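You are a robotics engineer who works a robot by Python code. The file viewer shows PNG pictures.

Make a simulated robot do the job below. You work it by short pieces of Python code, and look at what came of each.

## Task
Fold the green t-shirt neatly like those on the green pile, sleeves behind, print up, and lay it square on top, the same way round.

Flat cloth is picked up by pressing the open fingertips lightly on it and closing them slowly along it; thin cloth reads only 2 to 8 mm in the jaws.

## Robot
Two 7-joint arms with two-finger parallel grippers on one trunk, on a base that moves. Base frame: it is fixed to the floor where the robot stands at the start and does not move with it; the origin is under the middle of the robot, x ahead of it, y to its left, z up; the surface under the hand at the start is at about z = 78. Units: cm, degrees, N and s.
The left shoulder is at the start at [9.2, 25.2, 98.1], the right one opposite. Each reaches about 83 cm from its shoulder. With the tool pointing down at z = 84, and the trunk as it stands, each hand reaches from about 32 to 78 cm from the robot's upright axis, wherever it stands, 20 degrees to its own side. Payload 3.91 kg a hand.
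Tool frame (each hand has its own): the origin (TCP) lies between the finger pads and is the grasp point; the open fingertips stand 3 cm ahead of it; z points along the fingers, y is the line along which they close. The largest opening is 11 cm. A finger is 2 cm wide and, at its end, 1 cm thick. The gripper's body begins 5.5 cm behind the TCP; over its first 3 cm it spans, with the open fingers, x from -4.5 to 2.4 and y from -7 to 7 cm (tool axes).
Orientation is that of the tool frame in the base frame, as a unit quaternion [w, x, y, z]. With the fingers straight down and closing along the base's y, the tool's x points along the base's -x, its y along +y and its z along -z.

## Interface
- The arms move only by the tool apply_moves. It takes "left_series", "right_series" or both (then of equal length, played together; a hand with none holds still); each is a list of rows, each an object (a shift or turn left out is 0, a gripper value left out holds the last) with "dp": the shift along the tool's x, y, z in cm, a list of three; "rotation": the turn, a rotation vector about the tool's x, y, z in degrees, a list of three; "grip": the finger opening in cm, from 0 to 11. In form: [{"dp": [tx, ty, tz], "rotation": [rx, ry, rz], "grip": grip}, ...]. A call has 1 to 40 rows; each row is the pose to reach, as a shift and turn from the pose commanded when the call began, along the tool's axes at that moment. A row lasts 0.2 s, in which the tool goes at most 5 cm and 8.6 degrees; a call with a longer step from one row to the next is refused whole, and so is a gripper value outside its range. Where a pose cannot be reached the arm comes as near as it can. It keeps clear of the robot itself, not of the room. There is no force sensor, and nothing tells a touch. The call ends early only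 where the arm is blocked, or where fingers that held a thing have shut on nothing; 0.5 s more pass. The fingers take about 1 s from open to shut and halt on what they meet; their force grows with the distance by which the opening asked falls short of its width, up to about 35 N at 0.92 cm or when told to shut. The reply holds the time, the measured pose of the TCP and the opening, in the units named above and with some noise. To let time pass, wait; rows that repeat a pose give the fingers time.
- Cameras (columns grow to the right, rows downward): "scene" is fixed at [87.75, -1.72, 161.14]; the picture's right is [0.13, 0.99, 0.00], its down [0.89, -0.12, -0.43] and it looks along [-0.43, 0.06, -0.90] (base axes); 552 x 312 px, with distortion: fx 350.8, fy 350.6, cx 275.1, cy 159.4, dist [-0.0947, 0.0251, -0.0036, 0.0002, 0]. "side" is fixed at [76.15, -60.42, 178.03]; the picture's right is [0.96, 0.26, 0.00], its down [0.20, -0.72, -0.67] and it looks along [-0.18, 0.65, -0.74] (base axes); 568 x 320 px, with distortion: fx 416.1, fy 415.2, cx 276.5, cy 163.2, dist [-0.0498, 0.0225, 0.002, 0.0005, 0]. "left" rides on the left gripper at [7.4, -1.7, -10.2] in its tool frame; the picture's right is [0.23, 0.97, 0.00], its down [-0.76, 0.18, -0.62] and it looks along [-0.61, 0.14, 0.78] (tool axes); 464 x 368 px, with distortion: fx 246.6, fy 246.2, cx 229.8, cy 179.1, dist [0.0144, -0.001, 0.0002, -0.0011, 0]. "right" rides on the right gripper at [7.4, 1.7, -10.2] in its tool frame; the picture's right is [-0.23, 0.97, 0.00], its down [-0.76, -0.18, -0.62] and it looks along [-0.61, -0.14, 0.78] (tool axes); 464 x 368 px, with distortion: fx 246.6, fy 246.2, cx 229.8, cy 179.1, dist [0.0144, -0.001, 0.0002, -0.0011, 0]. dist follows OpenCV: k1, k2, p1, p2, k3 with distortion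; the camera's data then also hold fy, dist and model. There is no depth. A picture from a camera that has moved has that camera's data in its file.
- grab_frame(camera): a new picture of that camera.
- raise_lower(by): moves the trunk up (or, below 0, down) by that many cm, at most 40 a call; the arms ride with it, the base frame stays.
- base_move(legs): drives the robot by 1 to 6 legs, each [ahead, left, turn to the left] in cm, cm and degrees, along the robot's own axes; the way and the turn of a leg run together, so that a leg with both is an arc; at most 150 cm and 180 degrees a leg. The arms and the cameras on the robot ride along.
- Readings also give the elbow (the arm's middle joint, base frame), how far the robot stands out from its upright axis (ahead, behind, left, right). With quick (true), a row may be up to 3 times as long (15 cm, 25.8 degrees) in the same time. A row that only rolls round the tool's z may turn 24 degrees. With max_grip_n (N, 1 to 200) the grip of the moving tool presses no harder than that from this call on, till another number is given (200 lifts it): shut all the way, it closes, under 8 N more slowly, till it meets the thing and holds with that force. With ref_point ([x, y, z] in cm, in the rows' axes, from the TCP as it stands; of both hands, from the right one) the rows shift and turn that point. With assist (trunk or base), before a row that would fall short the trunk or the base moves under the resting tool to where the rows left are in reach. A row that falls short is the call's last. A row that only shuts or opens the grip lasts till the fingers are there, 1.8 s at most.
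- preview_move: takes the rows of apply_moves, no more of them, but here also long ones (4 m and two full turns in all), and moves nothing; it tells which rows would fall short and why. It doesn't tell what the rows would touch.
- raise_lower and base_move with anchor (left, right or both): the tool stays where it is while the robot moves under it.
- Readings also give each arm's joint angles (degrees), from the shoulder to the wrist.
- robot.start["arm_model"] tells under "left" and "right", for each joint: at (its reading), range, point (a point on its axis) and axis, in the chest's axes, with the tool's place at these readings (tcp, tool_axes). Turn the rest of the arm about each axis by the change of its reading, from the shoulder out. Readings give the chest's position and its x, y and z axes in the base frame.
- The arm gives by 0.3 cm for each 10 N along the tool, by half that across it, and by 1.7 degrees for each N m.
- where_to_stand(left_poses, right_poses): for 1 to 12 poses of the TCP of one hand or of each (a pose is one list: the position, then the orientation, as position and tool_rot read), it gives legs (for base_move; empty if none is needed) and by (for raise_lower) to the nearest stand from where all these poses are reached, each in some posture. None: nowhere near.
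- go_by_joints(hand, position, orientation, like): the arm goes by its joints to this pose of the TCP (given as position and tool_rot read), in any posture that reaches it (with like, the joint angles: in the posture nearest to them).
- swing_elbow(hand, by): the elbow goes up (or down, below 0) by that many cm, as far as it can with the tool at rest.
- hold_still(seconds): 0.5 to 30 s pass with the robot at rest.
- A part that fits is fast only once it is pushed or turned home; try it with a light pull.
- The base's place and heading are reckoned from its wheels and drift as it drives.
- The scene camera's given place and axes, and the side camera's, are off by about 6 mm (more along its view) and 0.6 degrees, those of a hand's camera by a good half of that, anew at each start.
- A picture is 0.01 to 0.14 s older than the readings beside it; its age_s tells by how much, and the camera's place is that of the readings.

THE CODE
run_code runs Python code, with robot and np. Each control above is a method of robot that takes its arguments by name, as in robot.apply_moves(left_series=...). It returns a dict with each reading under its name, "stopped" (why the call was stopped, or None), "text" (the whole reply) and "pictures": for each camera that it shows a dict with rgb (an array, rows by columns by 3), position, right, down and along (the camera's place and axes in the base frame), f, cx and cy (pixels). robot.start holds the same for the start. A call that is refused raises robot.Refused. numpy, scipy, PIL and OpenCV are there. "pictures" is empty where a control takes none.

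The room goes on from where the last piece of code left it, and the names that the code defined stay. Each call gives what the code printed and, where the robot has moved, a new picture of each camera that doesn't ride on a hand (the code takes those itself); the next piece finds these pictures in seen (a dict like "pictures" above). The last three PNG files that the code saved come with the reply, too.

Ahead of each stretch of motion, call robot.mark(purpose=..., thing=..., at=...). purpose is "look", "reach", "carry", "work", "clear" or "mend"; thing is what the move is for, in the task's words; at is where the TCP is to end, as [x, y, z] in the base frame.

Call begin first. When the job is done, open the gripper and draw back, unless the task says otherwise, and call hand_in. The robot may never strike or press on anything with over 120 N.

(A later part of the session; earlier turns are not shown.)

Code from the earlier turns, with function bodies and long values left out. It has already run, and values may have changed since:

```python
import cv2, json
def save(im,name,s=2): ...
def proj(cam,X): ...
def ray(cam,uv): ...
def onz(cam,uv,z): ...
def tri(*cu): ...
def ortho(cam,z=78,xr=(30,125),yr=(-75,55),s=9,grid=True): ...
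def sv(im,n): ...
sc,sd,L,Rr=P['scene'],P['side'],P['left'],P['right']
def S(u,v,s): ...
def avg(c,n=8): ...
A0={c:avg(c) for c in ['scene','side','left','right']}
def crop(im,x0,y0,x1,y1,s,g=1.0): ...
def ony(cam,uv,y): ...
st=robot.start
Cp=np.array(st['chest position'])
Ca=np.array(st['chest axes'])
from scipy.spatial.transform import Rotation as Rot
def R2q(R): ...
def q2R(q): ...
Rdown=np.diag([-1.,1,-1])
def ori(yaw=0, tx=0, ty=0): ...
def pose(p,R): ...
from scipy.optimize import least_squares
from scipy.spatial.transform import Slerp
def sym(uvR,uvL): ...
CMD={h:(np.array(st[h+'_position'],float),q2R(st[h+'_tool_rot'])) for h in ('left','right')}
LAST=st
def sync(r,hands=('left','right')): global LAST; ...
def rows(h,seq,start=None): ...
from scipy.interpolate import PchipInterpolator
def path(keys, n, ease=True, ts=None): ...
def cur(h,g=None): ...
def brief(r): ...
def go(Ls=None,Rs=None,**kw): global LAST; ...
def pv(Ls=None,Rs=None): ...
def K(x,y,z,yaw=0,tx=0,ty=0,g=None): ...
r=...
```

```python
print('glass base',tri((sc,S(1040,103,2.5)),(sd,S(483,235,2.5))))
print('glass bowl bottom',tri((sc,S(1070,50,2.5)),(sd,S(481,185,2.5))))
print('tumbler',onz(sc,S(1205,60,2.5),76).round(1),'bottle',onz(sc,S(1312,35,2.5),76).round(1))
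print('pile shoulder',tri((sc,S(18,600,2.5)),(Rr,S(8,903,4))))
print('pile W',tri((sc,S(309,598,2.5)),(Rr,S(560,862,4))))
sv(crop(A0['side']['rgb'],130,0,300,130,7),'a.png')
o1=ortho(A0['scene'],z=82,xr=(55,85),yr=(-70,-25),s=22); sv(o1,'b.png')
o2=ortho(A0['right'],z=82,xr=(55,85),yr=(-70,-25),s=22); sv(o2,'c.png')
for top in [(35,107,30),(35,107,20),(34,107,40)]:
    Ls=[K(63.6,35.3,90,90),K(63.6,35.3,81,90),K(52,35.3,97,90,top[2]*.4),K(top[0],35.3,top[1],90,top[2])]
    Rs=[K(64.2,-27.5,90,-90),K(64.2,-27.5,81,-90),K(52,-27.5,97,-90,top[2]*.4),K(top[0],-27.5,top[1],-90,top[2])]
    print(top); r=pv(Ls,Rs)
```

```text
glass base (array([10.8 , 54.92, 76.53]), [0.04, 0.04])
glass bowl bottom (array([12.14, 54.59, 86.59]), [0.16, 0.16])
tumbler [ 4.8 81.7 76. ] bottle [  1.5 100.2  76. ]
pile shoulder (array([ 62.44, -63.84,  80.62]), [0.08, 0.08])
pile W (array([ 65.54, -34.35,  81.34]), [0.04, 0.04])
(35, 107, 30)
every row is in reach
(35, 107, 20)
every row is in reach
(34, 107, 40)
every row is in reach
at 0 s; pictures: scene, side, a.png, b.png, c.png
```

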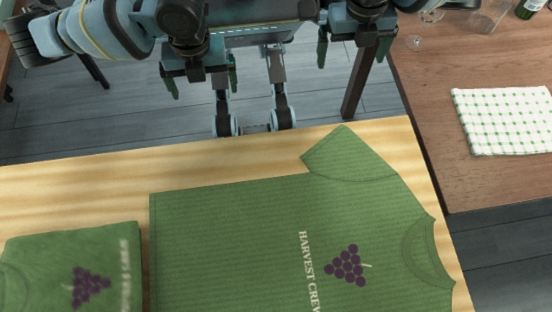

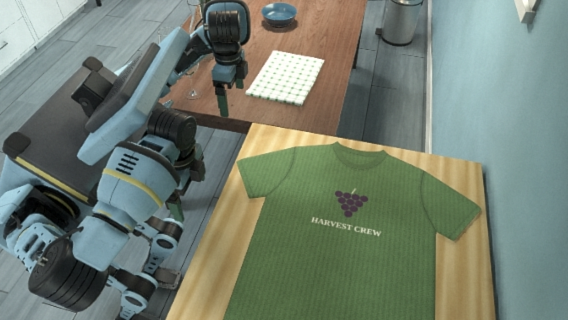

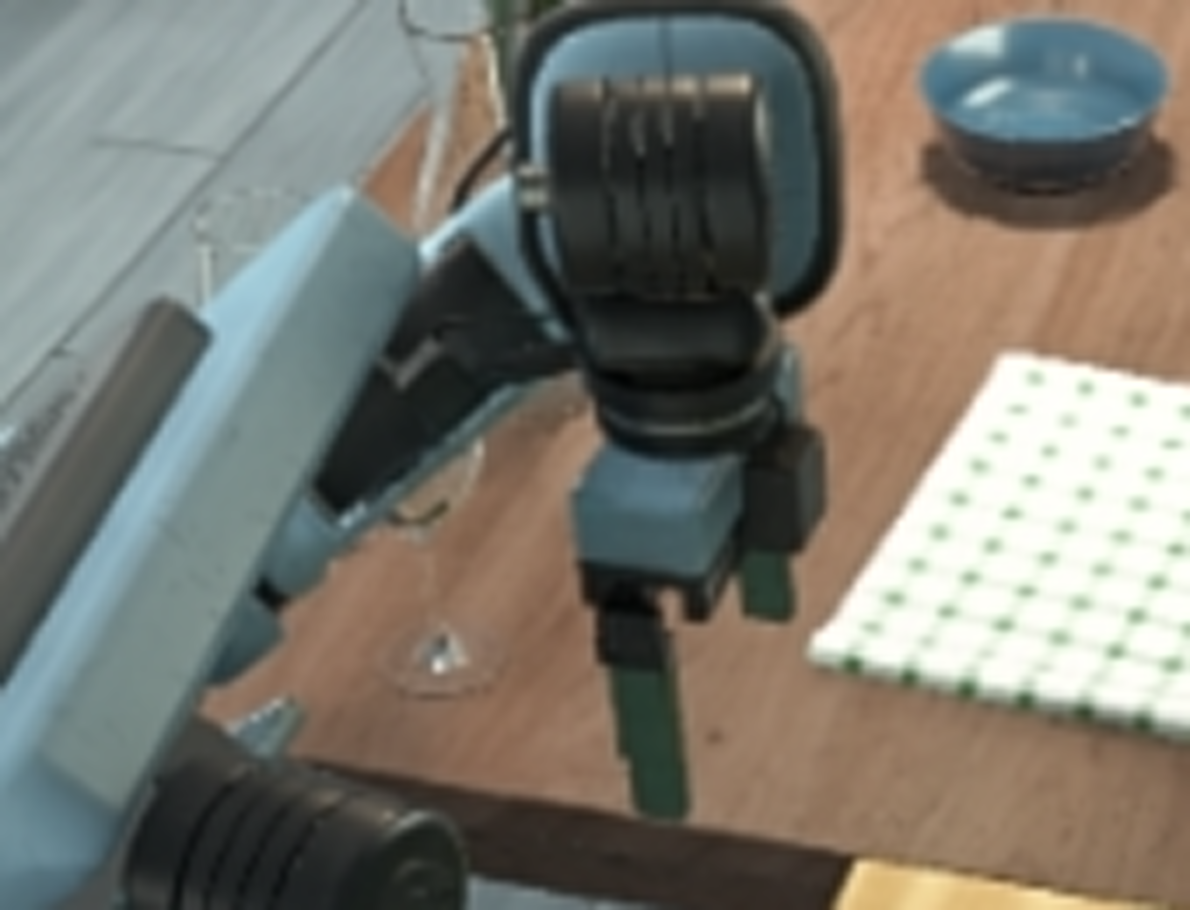

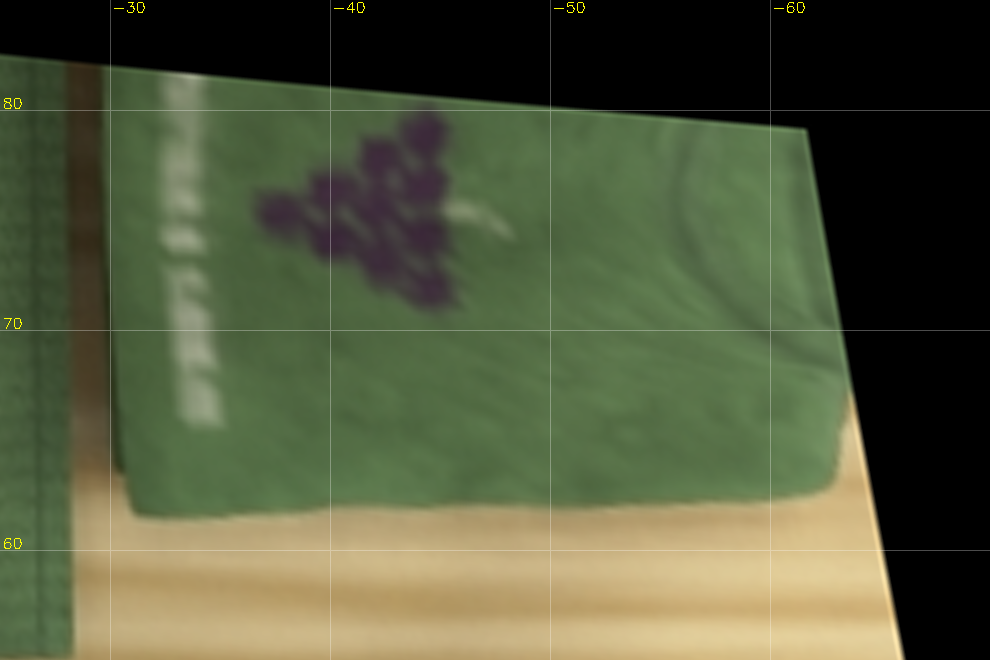

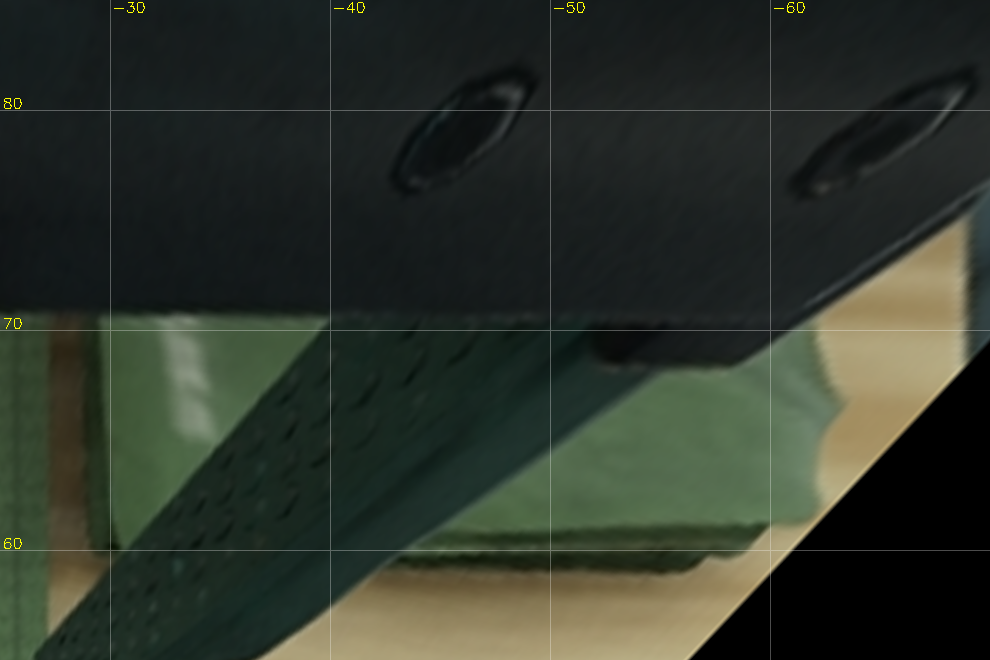

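```python
AM=st['arm_model']
def fk(h,q,Cp,Ca):
    m=AM[h]; R=np.eye(3); t=np.zeros(3); pts=[]
    for i in range(7):
        p=np.array(m['point'][i]); a=np.array(m['axis'][i]); a=a/np.linalg.norm(a)
        pts.append(R@p+t)
        Ri=Rot.from_rotvec(a*np.radians(q[i]-m['at'][i])).as_matrix()
        t=R@(p-Ri@p)+t; R=R@Ri
    tcp=R@np.array(m['tcp'])+t; TR=R@np.array(m['tool_axes']).T
    return Cp+Ca.T@tcp, Ca.T@TR, np.array([Cp+Ca.T@p for p in pts])
def ik(h,p,R,q0,Cp,Ca,w=0.003):
    rg=np.array(AM[h]['range']); q0=np.clip(q0,rg[:,0]+.01,rg[:,1]-.01)
    def f(q):
        a,b,_=fk(h,q,Cp,Ca)
        return np.r_[a-p,0.5*np.degrees(Rot.from_matrix(b@R.T).as_rotvec()),w*(q-q0)]
    r=least_squares(f,q0,bounds=(rg[:,0],rg[:,1]))
    return r.x,np.linalg.norm(r.fun[:6]),fk(h,r.x,Cp,Ca)[2]
print(fk('left',st['left_joint angles'],Cp,Ca)[0],fk('left',st['left_joint angles'],Cp,Ca)[2][3])
q=np.array(st['left_joint angles'])
for k in [K(55,30,98,60),K(63.6,35.3,90,90),K(63.6,35.3,81,90),K(55,35.3,95,90,8),K(48,35.3,103,90,15),K(42,35.3,107,90,20),K(35,35.3,107,90,25)]:
    q,e,pts=ik('left',k[0],k[1],q,Cp,Ca); print(k[0],q.round(0),round(e,2),'elbow',pts[3].round(1))
for z in (81,90,100,110,120,130,140,150):
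    r=robot.where_to_stand(left_poses=[pose([37,35,z],ori(90,10))],right_poses=[pose([37,-27,z],ori(-90,10))]); print(z,r['text'].replace('\n',' '))
```

```text
[ 42.55668932  19.91705683 109.79892168] [ 31.21436949  44.59418349 114.103848  ]
[55. 30. 98.] [152.  48. -94.  89. -73. 105. -77.] 0.0 elbow [ 31.5  48.  108.3]
[63.6 35.3 90. ] [143.  43. -99.  68. -80.  96. -65.] 0.0 elbow [ 34.7  45.5 105.1]
[63.6 35.3 81. ] [ 135.   44. -101.   72.  -83.   87.  -63.] 0.0 elbow [ 34.8  46.4 101.4]
[55.  35.3 95. ] [151.  58. -95.  97. -81.  97. -51.] 0.0 elbow [ 27.6  52.  106. ]
[ 48.   35.3 103. ] [161.  65. -89. 108. -77. 104. -45.] 0.0 elbow [ 23.   54.2 107.4]
[ 42.   35.3 107. ] [167.  70. -84. 116. -72. 109. -40.] 0.0 elbow [ 19.7  55.5 107.6]
[ 35.   35.3 107. ] [170.  78. -76. 129. -66. 111. -34.] 0.0 elbow [ 15.9  57.1 105.4]
81 legs: [] by: 10.0
90 legs: [] by: 0.0
100 legs: [] by: 0.0
110 legs: [] by: 0.0
120 legs: [] by: 0.0
130 legs: [] by: 10.0
140 legs: [] by: 20.0
150 legs: None by: None
at 0 s; pictures: scene, side
```

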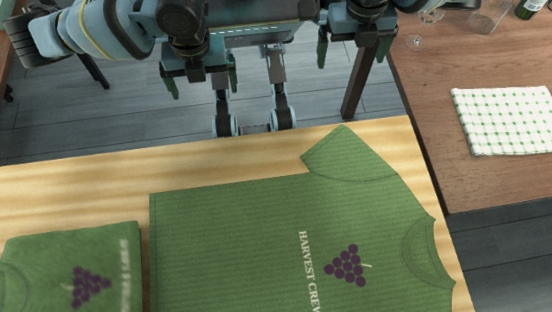

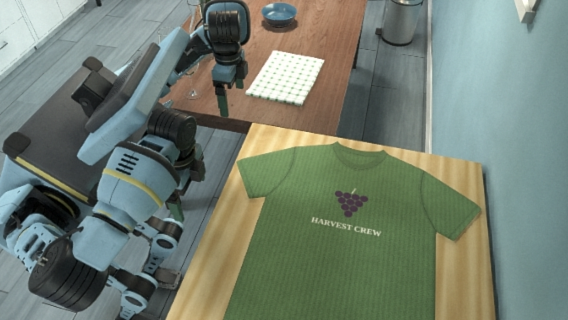

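```python
robot.mark(purpose='reach',thing='green t-shirt, first fold line at shoulder and hem',at=[63.6,35.0,81])
Ls=path([cur('left',11),K(58,31.5,98,70,g=7),K(63.6,35.0,87,90,g=5.5)],16)
Rs=path([cur('right',11),K(58,-23,97,-70,g=7),K(64.0,-27.0,87,-90,g=5.5)],16)
r=go(Ls,Rs)
A1={c:avg(c,4) for c in ['left','right']}
save(np.hstack([A1['left']['rgb'],A1['right']['rgb']]),'a.png',1.8)
sv(np.hstack([ortho(A1['left'],78.3,(45,85),(20,50),20),ortho(A1['right'],78.3,(45,85),(-45,-15),20)]),'b.png')
```

```text
left [63.57, 35.05, 86.96] err [-0.03  0.05 -0.04] w 5.49 q [140.5, 43.4, -100.2, 70.1, -80.2, 92.6, -63.9] elb [34.7, 45.89, 104.01]
right [63.98, -26.9, 86.99] err [-0.02  0.1  -0.01] w 5.49 q [142.7, 35.2, -104.2, 71.6, -76.2, 89.7, -55.5] elb [37.1, -42.01, 105.51]
t 3.7 stopped None base [0.03, 0.33, 0.1] chest [7.54, 0.0, 99.43] trunk [-24.0, 27.4]
at 4 s; pictures: scene, side, a.png, b.png
```

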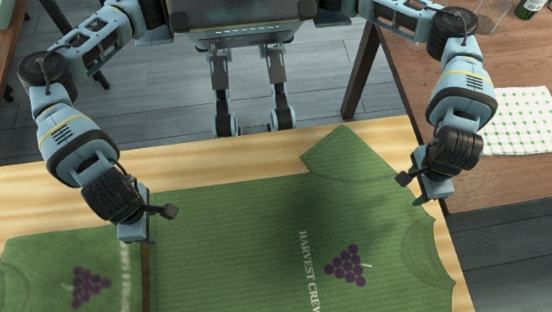

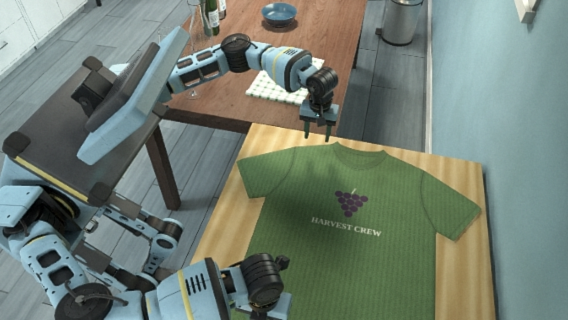

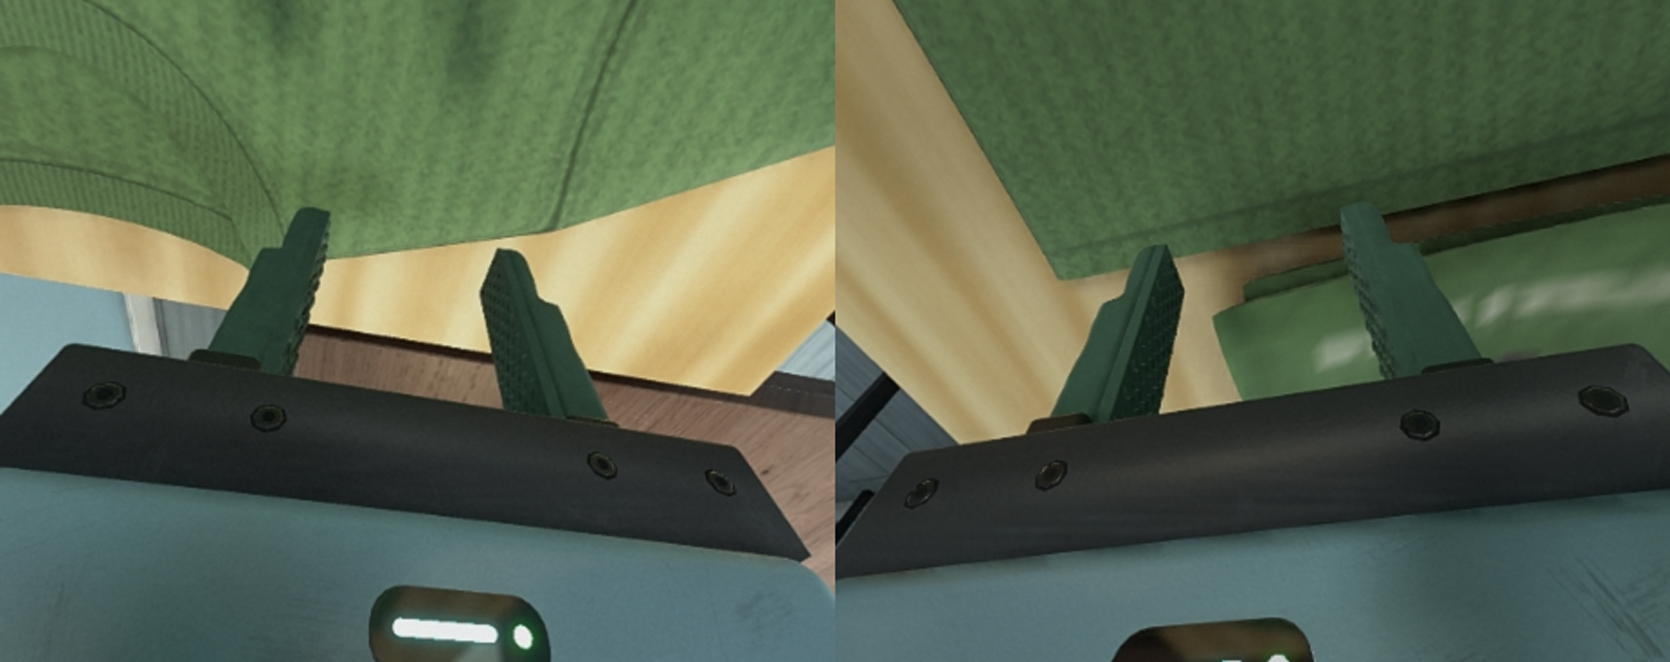

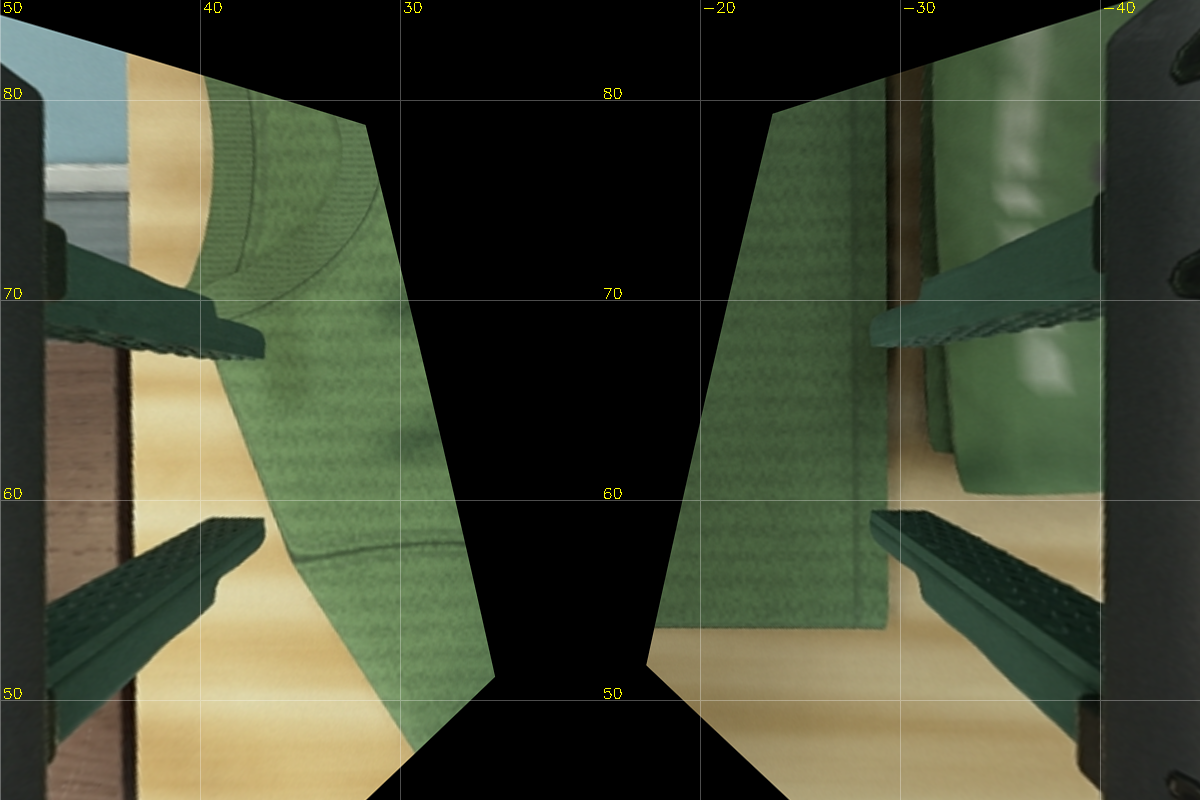

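```python
L1,R1=A1['left'],A1['right']
print('shoulder',tri((L,S(517,263,1.8)),(L1,S(553,232,1.8))))
print('tablecorner',tri((L,S(677,110,1.8)),(L1,S(750,396,1.8))))
print('hem',tri((Rr,S(1096-835.2,268,1.8)),(R1,S(1058-835.2,280,1.8))))
print('pile corner top',tri((sc,S(343,552,2.5)),(R1,S(1213-835.2,318,1.8))))
print('pile W',tri((sc,S(309,598,2.5)),(R1,S(1318-835.2,358,1.8)),(Rr,S(560,862,4))))
print('pile corner 2',tri((Rr,S(585,772,4)),(R1,S(1245-835.2,283,1.8))))
```

```text
shoulder (array([56.96, 35.12, 78.41]), [0.27, 0.27])
tablecorner (array([39.5 , 43.35, 77.47]), [0.31, 0.31])
hem (array([ 53.46, -28.92,  77.97]), [0.46, 0.46])
pile corner top (array([ 61.17, -31.51,  80.75]), [0.06, 0.06])
pile W (array([ 65.55, -34.37,  81.43]), [0.01, 0.12, 0.11])
pile corner 2 (array([ 62.57, -32.09,  78.18]), [0.4, 0.4])
at 4 s; pictures: none, as the robot has not moved
```

```python
Ls=path([cur('left'),K(64.3,35.2,83,90),K(64.3,35.2,80.8,90)],7)
Rs=path([cur('right'),K(64.7,-27.3,83,-90),K(64.7,-27.3,80.8,-90)],7)
r=go(Ls,Rs)
def hands(n=3,name='a.png',g=0.8):
    A={c:avg(c,n) for c in ['left','right']}
    im=np.hstack([A['left']['rgb'][:260],A['right']['rgb'][:260]])
    save((255*(im/255.)**g).astype(np.uint8),name,1.8); return A
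A2=hands()
print(r['left_tool_rot'],r['right_tool_rot'])
```

```text
left [64.2, 35.19, 80.94] err [-0.1  -0.01  0.14] w 5.49 q [135.7, 43.1, -103.0, 69.7, -81.3, 85.6, -64.6] elb [35.19, 45.8, 101.69]
right [64.71, -27.27, 80.91] err [0.01 0.03 0.11] w 5.49 q [138.0, 34.7, -107.5, 70.7, -77.6, 83.0, -56.5] elb [37.71, -41.8, 103.09]
t 5.6 stopped None base [0.03, 0.33, 0.1] chest [7.5, -0.02, 99.43] trunk [-24.0, 27.4]
[0.0, -0.707, 0.708, -0.002] [0.0, 0.705, 0.709, 0.0]
at 6 s; pictures: scene, side, a.png
```

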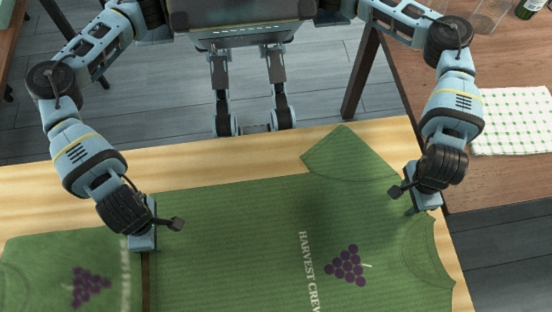

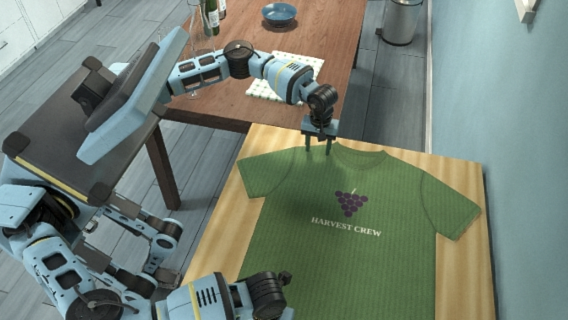

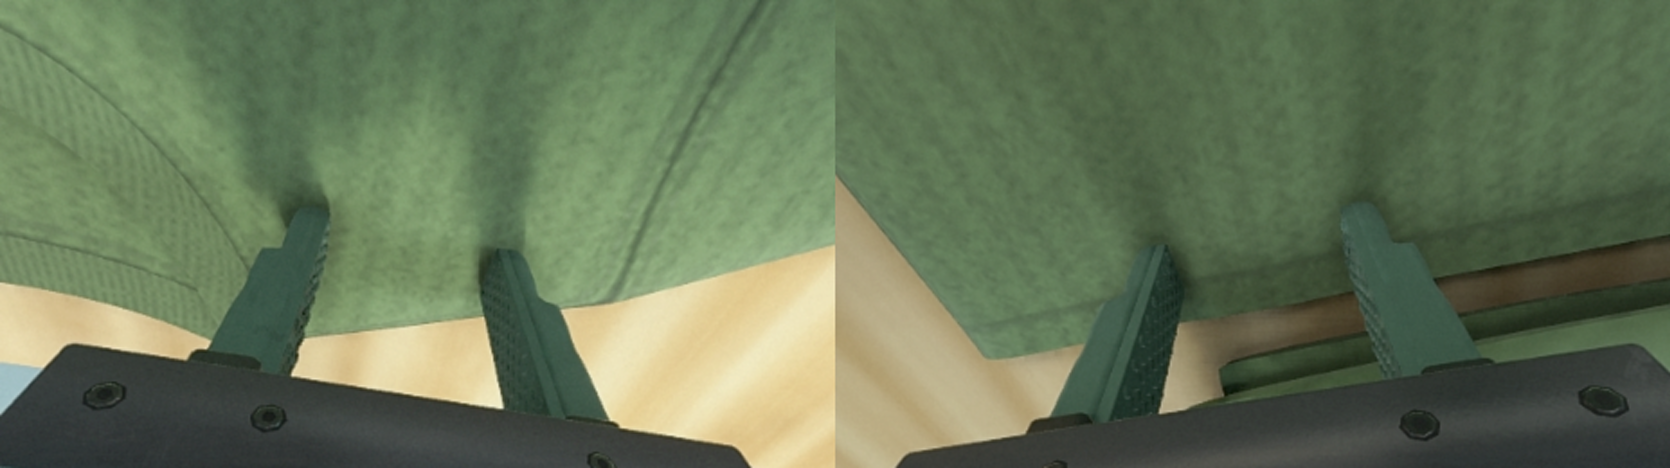

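```python
robot.mark(purpose='work',thing='pinch the green t-shirt at the fold line',at=[64.3,35.2,80.7])
gs=list(np.linspace(5.5,0,11)[1:])+[0]
Ls=[K(64.3,35.2,80.7,90,g=g) for g in gs]; Rs=[K(64.7,-27.3,80.7,-90,g=g) for g in gs]
r=go(Ls,Rs)
A3=hands()
```

```text
left [64.24, 35.09, 80.93] err [-0.06 -0.11  0.23] w 0.4 q [135.6, 42.9, -103.0, 69.7, -81.7, 85.7, -64.0] elb [35.32, 45.69, 101.67]
right [64.7, -27.19, 80.91] err [0.   0.11 0.21] w 0.7 q [138.0, 34.8, -107.3, 70.8, -77.6, 82.9, -56.0] elb [37.7, -41.81, 102.99]
t 23.1 stopped None base [0.03, 0.33, 0.1] chest [7.49, -0.0, 99.43] trunk [-24.0, 27.4]
at 23 s; pictures: scene, side, a.png
```

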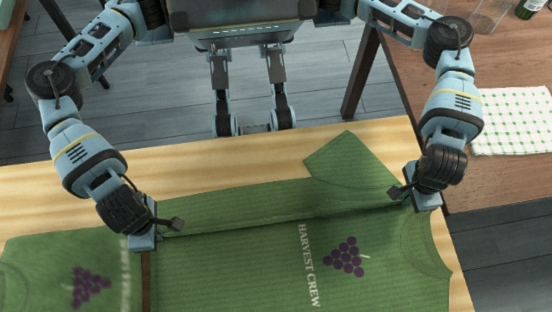

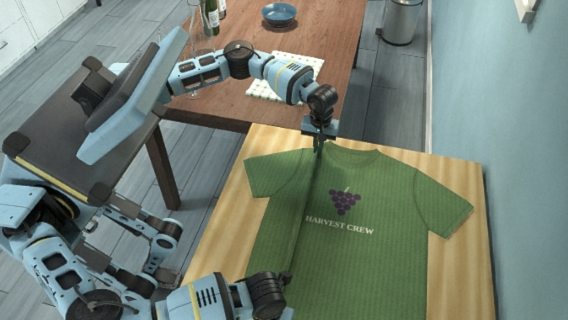

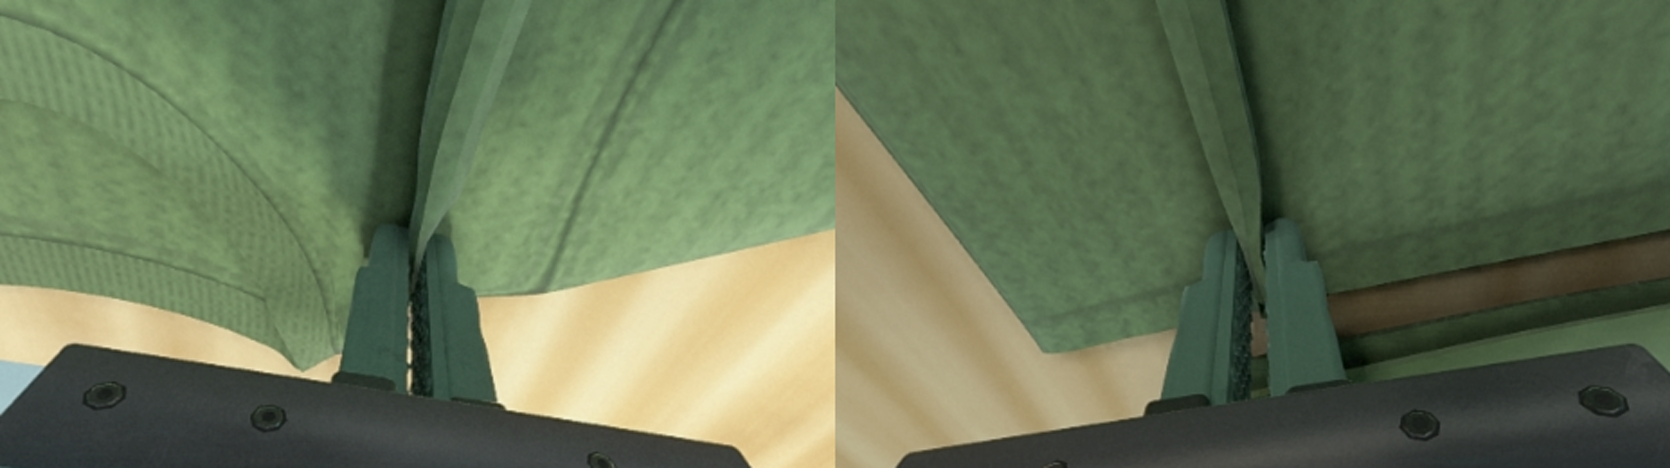

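```python
robot.mark(purpose='work',thing='lift the green t-shirt by its fold line to turn it over',at=[36,35.2,134])
r=robot.raise_lower(by=14); print(r['text']); sync(r)
A4=hands()
```

```text
time: 25.4
left_position: [64.24, 35.17, 94.54]
left_tool_rot: [0.0, -0.706, 0.708, 0.0]
left_width: 0.38
left_joint angles: [116.9, 38.7, -82.8, 60.5, -94.2, 94.7, -68.5]
left_elbow: [34.59, 43.7, 111.2]
right_position: [64.73, -27.22, 94.55]
right_tool_rot: [-0.001, 0.708, 0.706, 0.0]
right_width: 0.34
right_joint angles: [118.5, 31.6, -86.2, 61.8, -91.6, 93.4, -59.7]
right_elbow: [36.69, -40.1, 111.91]
trunk travel left (down, up): [-38.0, 13.4]
robot x, y, heading: [0.04, 0.33, 0.1]
stands out: [70.0, 30.0, 50.0, 47.0]
chest position: [5.07, -0.01, 112.63]
chest axes: [[0.8787, 0.0, -0.4773], [0.0, 1.0, 0.0], [0.4773, 0.0, 0.8787]]
at 26 s; pictures: scene, side, a.png
```

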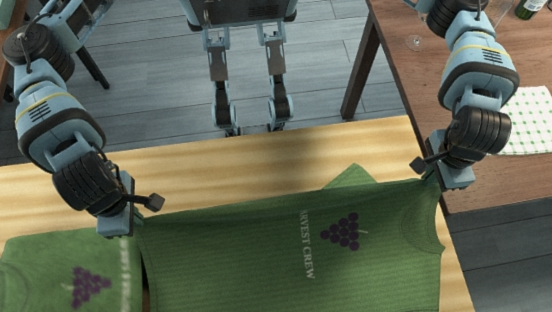

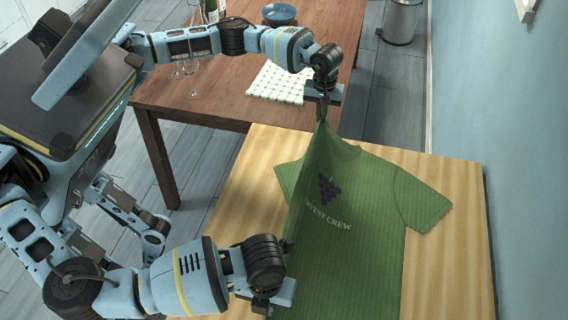

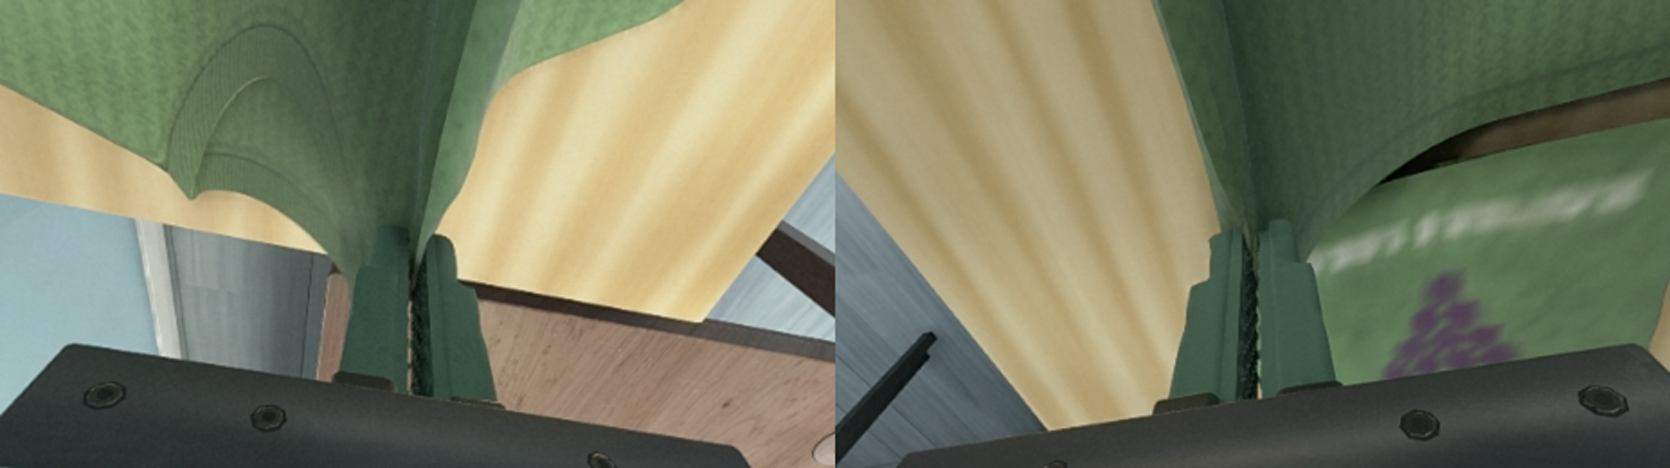

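```python
sv(ortho(A4['right'],81.2,(55,95),(-55,-20),20),'a.png')
Cp2=np.array(r['chest position']);Ca2=np.array(r['chest axes'])
for T in (30,45):
    keys=[(55,110,.3*T),(44,126,.75*T),(37,133,T),(34,133,T),(34,118,.7*T)]
    Ls=[K(x,36.2,z,90,t) for x,z,t in keys]; Rs=[K(x+.3,-26.6,z,-90,t) for x,z,t in keys]
    pv(Ls,Rs)
    q=np.array(r['left_joint angles'])
    for k in Ls:
        q,e,pts=ik('left',k[0],k[1],q,Cp2,Ca2); print(k[0],q.round(0),round(e,2),'elbow',pts[3].round(1))
```

```text
left hand would fall short: row 3, 4, 5 (row 3: joint 1, 6 at its end (1 is at the shoulder); short by 2.6 cm and 2.0 degrees; another posture of the arm reaches the last pose; with assist the robot looks for a place from which the rows are in reach)
right hand would fall short: row 4 (row 4: joint 1, 6 at its end (1 is at the shoulder); short by 1.1 cm and 0.0 degrees; another posture of the arm reaches the last pose; with assist the robot looks for a place from which the rows are in reach)
[ 55.   36.2 110. ] [129.  55. -76.  90. -89. 106. -55.] 0.0 elbow [ 27.8  50.8 116.4]
[ 44.   36.2 126. ] [152.  62. -73. 102. -78. 115. -46.] 0.0 elbow [ 21.6  53.1 122.6]
[ 37.   36.2 133. ] [170.  64. -79. 105. -72. 115. -44.] 1.25 elbow [ 17.1  53.9 125.5]
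[ 34.   36.2 133. ] [170.  67. -76. 110. -69. 115. -41.] 2.58 elbow [ 16.   54.7 124.4]
[ 34.   36.2 118. ] [161.  79. -83. 128. -68. 110. -37.] 0.0 elbow [ 13.2  57.3 118.1]
every row is in reach
[ 55.   36.2 110. ] [129.  57. -75.  94. -91. 102. -54.] 0.0 elbow [ 26.9  51.6 116. ]
[ 44.   36.2 126. ] [145.  65. -63. 110. -86. 111. -45.] 0.0 elbow [ 20.9  54.3 120.2]
[ 37.   36.2 133. ] [155.  66. -56. 114. -82. 115. -42.] 0.0 elbow [ 18.3  54.7 122.3]
[ 34.   36.2 133. ] [163.  69. -61. 116. -77. 115. -40.] 0.0 elbow [ 16.   55.4 122.7]
[ 34.   36.2 118. ] [152.  84. -70. 134. -74. 105. -37.] 0.0 elbow [ 11.7  57.9 116.1]
at 26 s; pictures: scene, side, a.png
```

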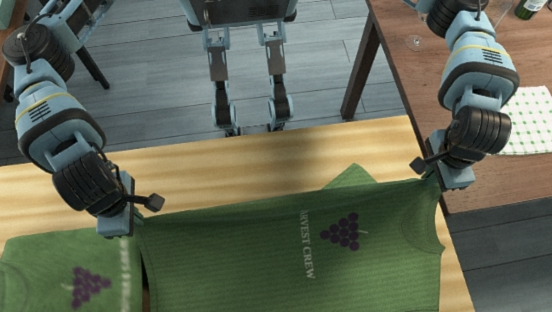

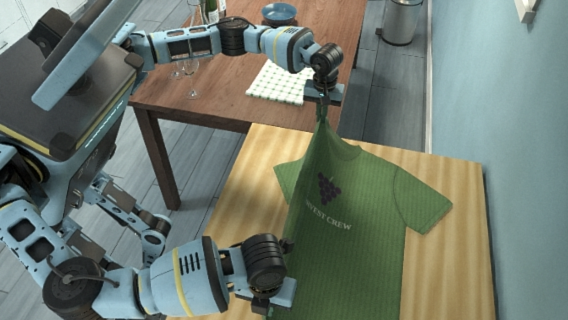

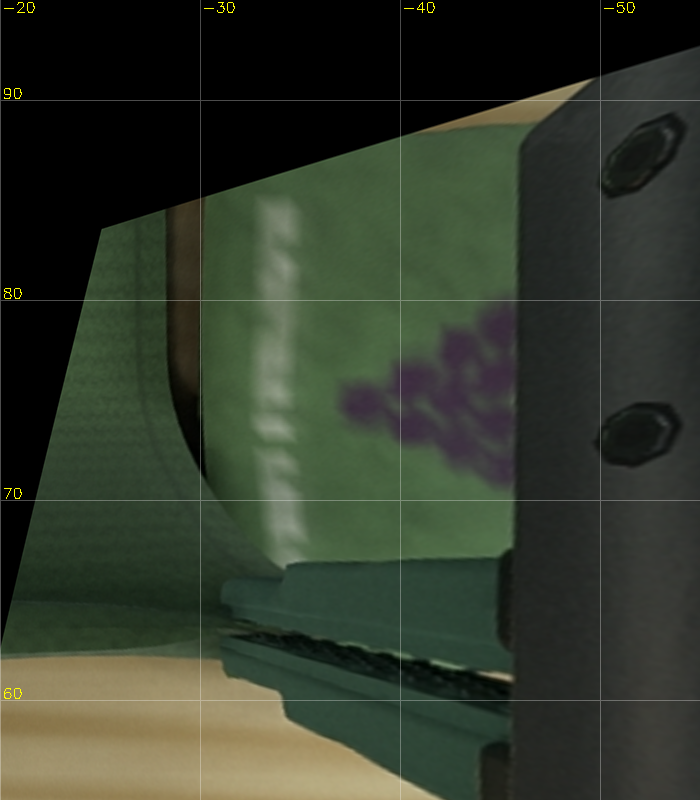

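```python
keys=[(56,110,14),(44,126,34),(34,133,46)]
Ls=path([cur('left')]+[K(x,y,z,90,t) for (x,z,t),y in zip(keys,(35.9,36.2,36.2))],24)
Rs=path([cur('right')]+[K(x+.2,y,z,-90,t) for (x,z,t),y in zip(keys,(-26.8,-26.6,-26.6))],24)
r=go(Ls,Rs)
A5=hands()
```

```text
left [34.04, 36.13, 133.17] err [ 0.04 -0.07  0.17] w 0.38 q [161.2, 68.5, -59.0, 116.1, -77.8, 115.7, -39.8] elb [16.48, 55.2, 122.57]
right [34.03, -26.72, 133.07] err [-0.17 -0.12  0.07] w 0.34 q [162.4, 55.1, -59.7, 119.8, -75.9, 115.1, -22.7] elb [20.99, -51.01, 127.29]
t 31.7 stopped None base [0.03, 0.33, 0.1] chest [5.06, 0.02, 112.51] trunk [-38.0, 13.4]
at 32 s; pictures: scene, side, a.png
```

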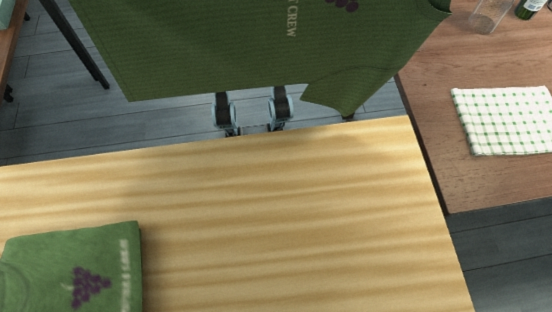

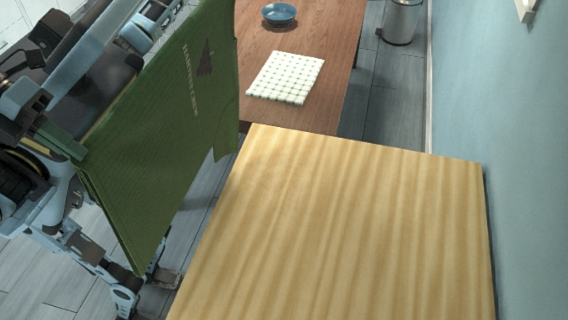

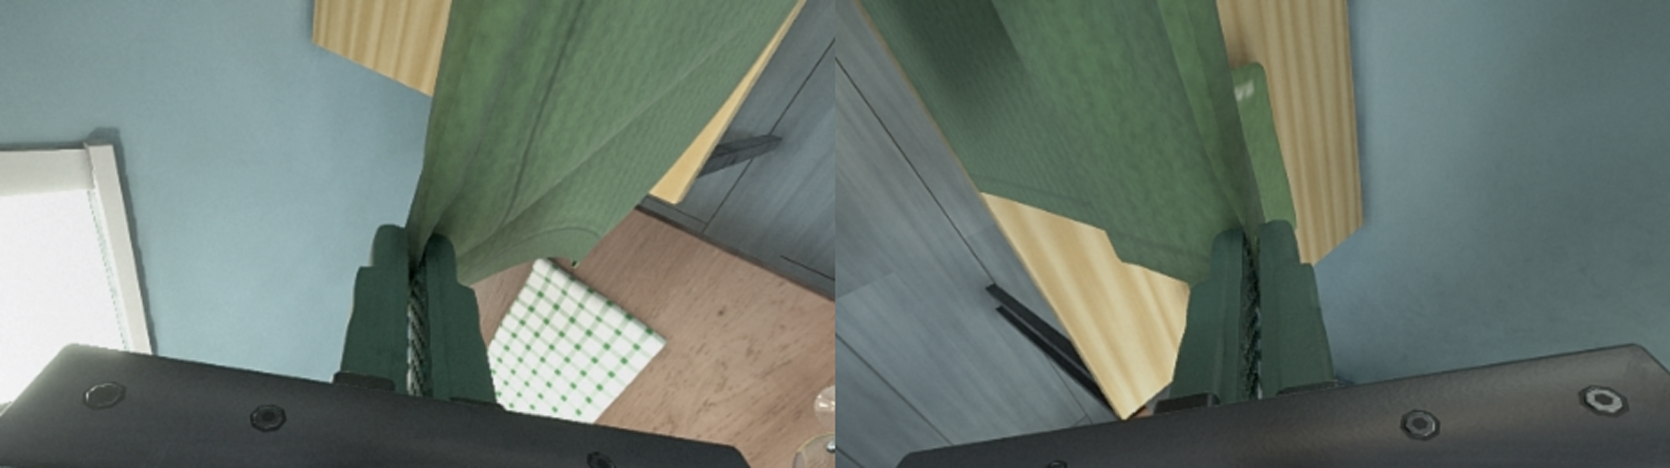

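```python
print('sleeve tip',tri((seen['scene'],(346,116)),(seen['side'],(215,162))),'hem corner',tri((seen['scene'],(128,101)),(seen['side'],(139,278))))
q=np.array(r['left_joint angles'])
keys=[(34,120,32),(35,110,18),(35.5,104,10)]
Ls=[K(x,36.2,z,90,t) for x,z,t in keys]; Rs=[K(x+.2,-26.6,z,-90,t) for x,z,t in keys]
pv(Ls,Rs)
for k in Ls:
    q,e,pts=ik('left',k[0],k[1],q,Cp2,Ca2); print(k[0],q.round(0),round(e,2),'elbow',pts[3].round(1))
Cf=Cp2+[31,0,0]
for k in [K(76,36.2,90,90,-5),K(86,36.2,82,90,-25),K(88,36.2,82,90,-25)]:
    q,e,pts=ik('left',k[0],k[1],q,Cf,Ca2); print(k[0],q.round(0),round(e,2),'elbow',pts[3].round(1))
```

```text
sleeve tip (array([30.33, 28.51, 69.02]), [1.36, 1.36]) hem corner (array([ 37.43, -28.87,  96.24]), [0.37, 0.37])
every row is in reach
[ 34.   36.2 120. ] [151.  81. -66. 132. -73. 108. -37.] 0.0 elbow [ 12.8  57.7 116.9]
[ 35.   36.2 110. ] [141.  85. -76. 136. -76. 103. -37.] 0.0 elbow [ 12.   58.1 114.6]
[ 35.5  36.2 104. ] [134.  85. -82. 136. -80.  99. -38.] 0.0 elbow [ 12.4  58.1 113.7]
[76.  36.2 90. ] [118.  68. -94. 111. -89.  90. -47.] 0.0 elbow [ 53.2  54.9 111.2]
[86.  36.2 82. ] [109.  39. -95.  59. -82. 100. -70.] 0.0 elbow [ 65.1  43.9 106.6]
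[88.  36.2 82. ] [109.  34. -96.  50. -82. 100. -74.] 0.0 elbow [ 66.5  41.5 106.4]
at 33 s; pictures: scene, side
```

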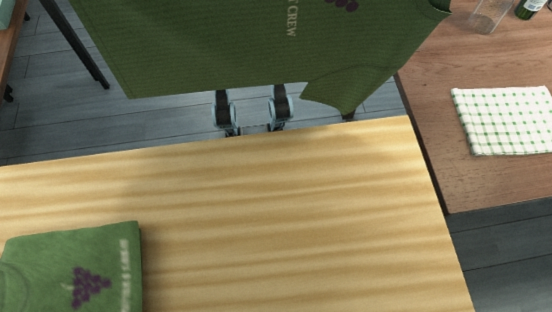

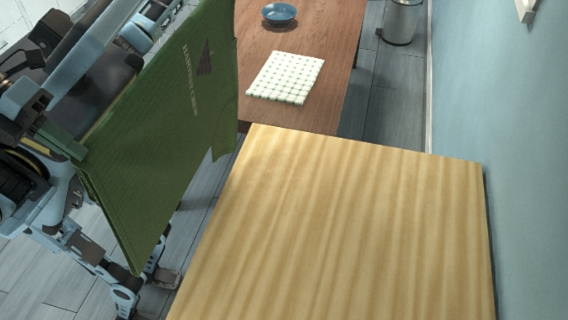

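```python
import time
ims=[]
for i in range(4):
    p=robot.grab_frame(camera='scene')['pictures']['scene']; p2=robot.grab_frame(camera='side')['pictures']['side']
    ims.append(np.vstack([crop(p['rgb'],290,70,380,140,4,.7),crop(p2['rgb'],180,110,270,190,4,.7)])); time.sleep(.3)
sv(np.hstack(ims),'a.png')
print(ony(sc,(346,115),24.7),ony(sc,(300,96),11.3), ony(sd,(215,162),11.3))
print(tri((sc,(300,97)),(sd,(215,162))))
```

```text
[37.70582552 24.7        79.18181732] [36.67323461 11.3        88.96649168] [38.49640277 11.3        91.08968517]
(array([38.8 , 10.79, 91.65]), [0.06, 0.06])
at 33 s; pictures: a.png
```

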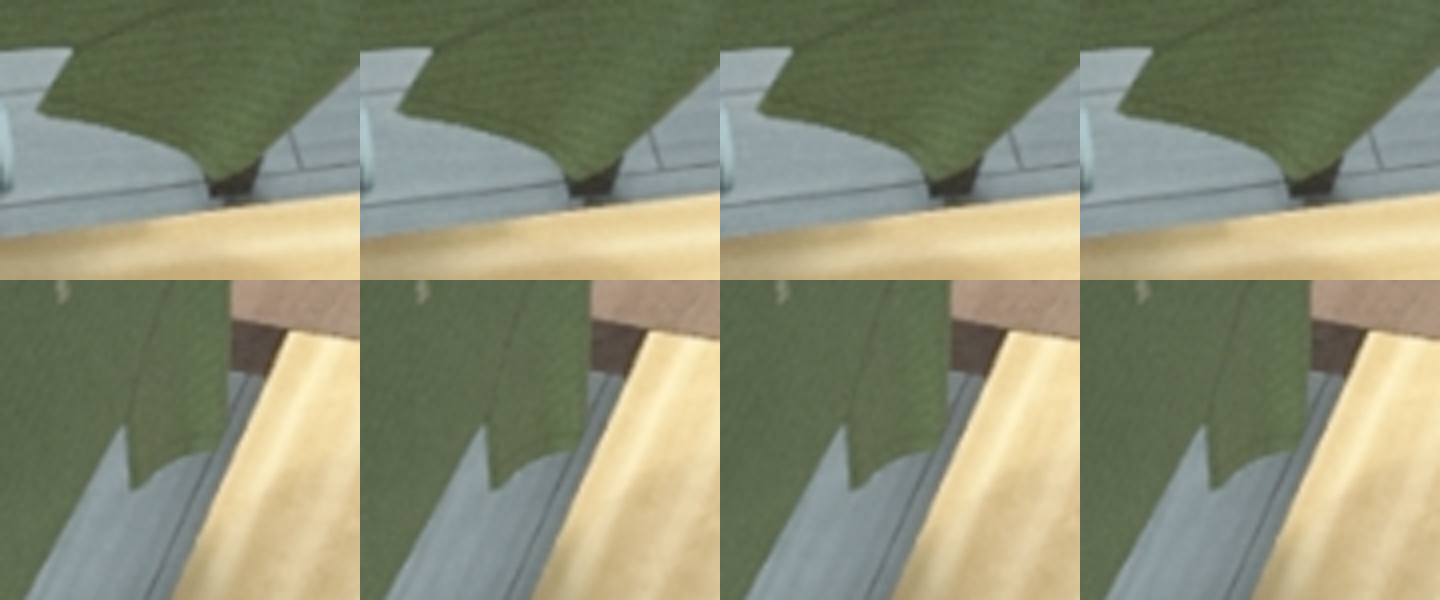

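```python
print(tri((p,(344,115)),(p2,(233,152.5))))
keys=[(31.5,130,46),(31.5,122,36),(34,111,20),(35.5,104,10)]
Ls=path([cur('left')]+[K(x,36.2,z,90,t) for x,z,t in keys],20); Rs=path([cur('right')]+[K(x+.2,-26.6,z,-90,t) for x,z,t in keys],20)
pv(Ls,Rs)
q=np.array(r['left_joint angles'])
for k in Ls[::3]:
    q,e,pts=ik('left',k[0],k[1],q,Cp2,Ca2); print(k[0].round(1),q.round(0),round(e,2),'elbow',pts[3].round(1))
```

```text
(array([39.3 , 23.24, 82.67]), [0.42, 0.42])
every row is in reach
[ 33.8  36.2 132.8] [161.  70. -59. 117. -78. 115. -40.] 0.0 elbow [ 16.1  55.5 122.3]
[ 31.5  36.2 130.1] [161.  75. -58. 124. -74. 114. -37.] 0.0 elbow [ 14.1  56.6 120.5]
[ 31.5  36.2 124.5] [157.  80. -61. 131. -71. 111. -36.] 0.0 elbow [ 12.5  57.5 118. ]
[ 31.9  36.2 118.8] [152.  84. -65. 135. -70. 108. -36.] 0.0 elbow [ 11.2  58.  116. ]
[ 33.4  36.2 113.3] [145.  86. -71. 137. -73. 105. -37.] 0.0 elbow [ 11.1  58.2 114.9]
[ 34.7  36.2 107.7] [139.  86. -78. 137. -77. 101. -38.] 0.0 elbow [ 11.6  58.2 114.1]
[ 35.5  36.2 104.2] [134.  85. -82. 136. -80.  99. -38.] 0.0 elbow [ 12.3  58.1 113.7]
at 33 s; pictures: scene, side
```

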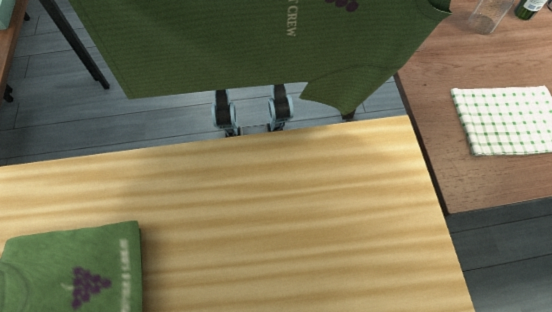

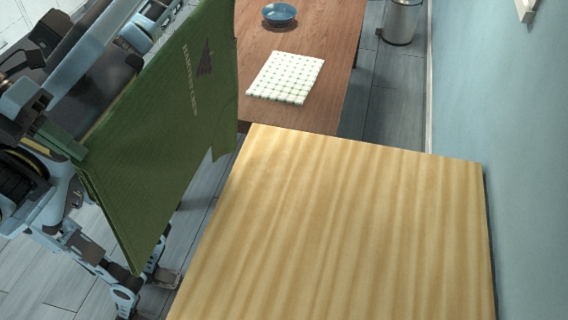

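```python
robot.mark(purpose='work',thing='lay the green t-shirt print down with the first side folded in',at=[86,36.2,82])
keys=[(31,131.5,49),(31,122,37),(33.5,111,20),(35,104,10)]
Ls=path([cur('left')]+[K(x,36.2,z,90,t) for x,z,t in keys],22,ts=[0,5,15,26,33]); Rs=path([cur('right')]+[K(x+.2,-26.6,z,-90,t) for x,z,t in keys],22,ts=[0,5,15,26,33])
x=pv(Ls,Rs)
if 'every row' in x['text']:
    r=go(Ls,Rs); A6=hands()
```

```text
every row is in reach
left [35.0, 36.09, 104.11] err [ 0.   -0.11  0.11] w 0.36 q [127.6, 85.2, -74.1, 136.6, -79.4, 100.2, -37.7] elb [12.3, 58.11, 113.3]
right [35.1, -26.71, 103.99] err [-0.1  -0.11 -0.01] w 0.32 q [130.2, 68.1, -76.2, 140.7, -78.0, 98.8, -16.6] elb [21.5, -55.02, 115.3]
t 37.4 stopped None base [0.03, 0.33, 0.1] chest [5.05, 0.01, 112.53] trunk [-38.0, 13.4]
at 38 s; pictures: scene, side, a.png
```

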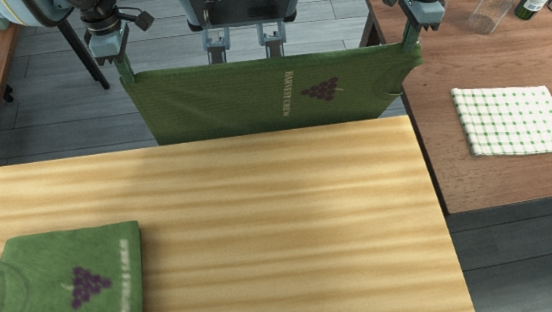

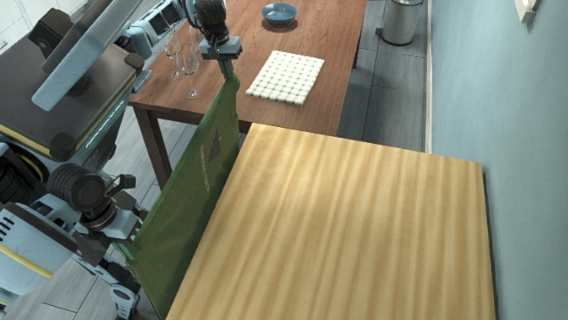

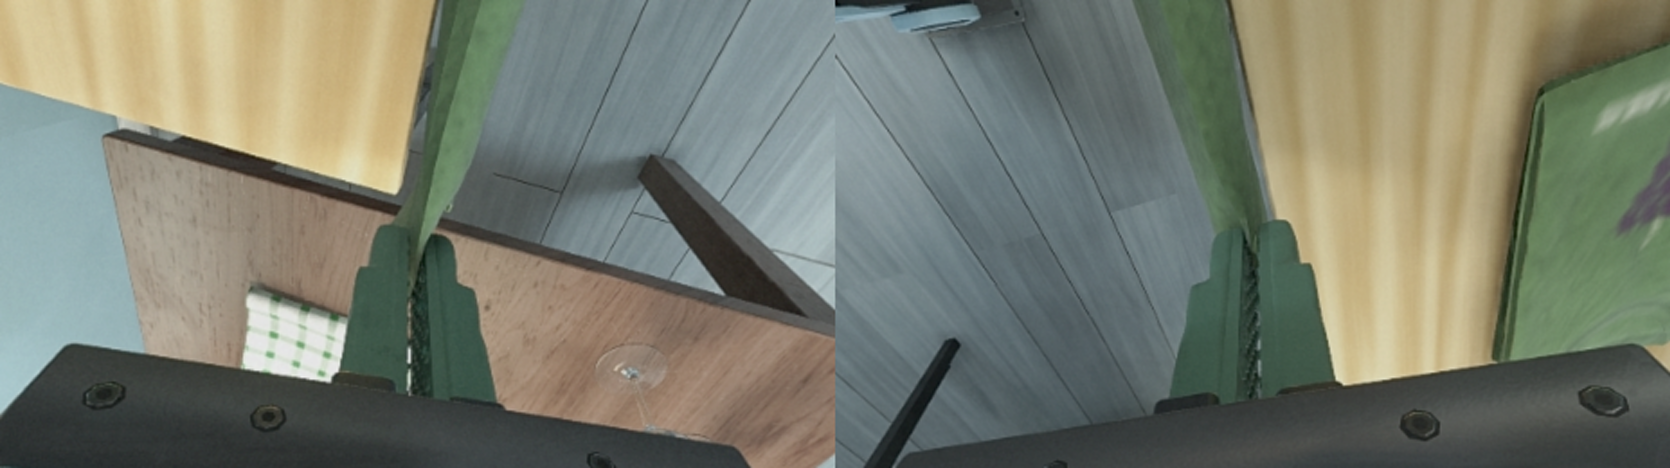

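```python
r=robot.base_move(legs=[[30,0,0]]); print(r['text']); sync(r)
A7=hands()
```

```text
time: 40.4
left_position: [64.98, 36.39, 104.14]
left_tool_rot: [-0.062, 0.708, -0.701, 0.06]
left_width: 0.36
left_joint angles: [127.6, 84.9, -74.0, 136.4, -79.1, 100.5, -37.5]
left_elbow: [42.08, 58.18, 113.31]
right_position: [65.76, -26.34, 104.07]
right_tool_rot: [0.062, 0.699, 0.71, 0.066]
right_width: 0.32
right_joint angles: [130.3, 68.0, -76.1, 140.6, -78.0, 98.9, -16.5]
right_elbow: [52.37, -54.79, 115.3]
trunk travel left (down, up): [-38.0, 13.4]
robot x, y, heading: [30.27, -0.0, 0.7]
stands out: [40.0, 30.0, 65.0, 61.0]
chest position: [35.44, 0.03, 112.52]
chest axes: [[0.8779, 0.0093, -0.4787], [-0.0105, 0.9999, 0.0], [0.4787, 0.005, 0.878]]
at 41 s; pictures: scene, side, a.png
```

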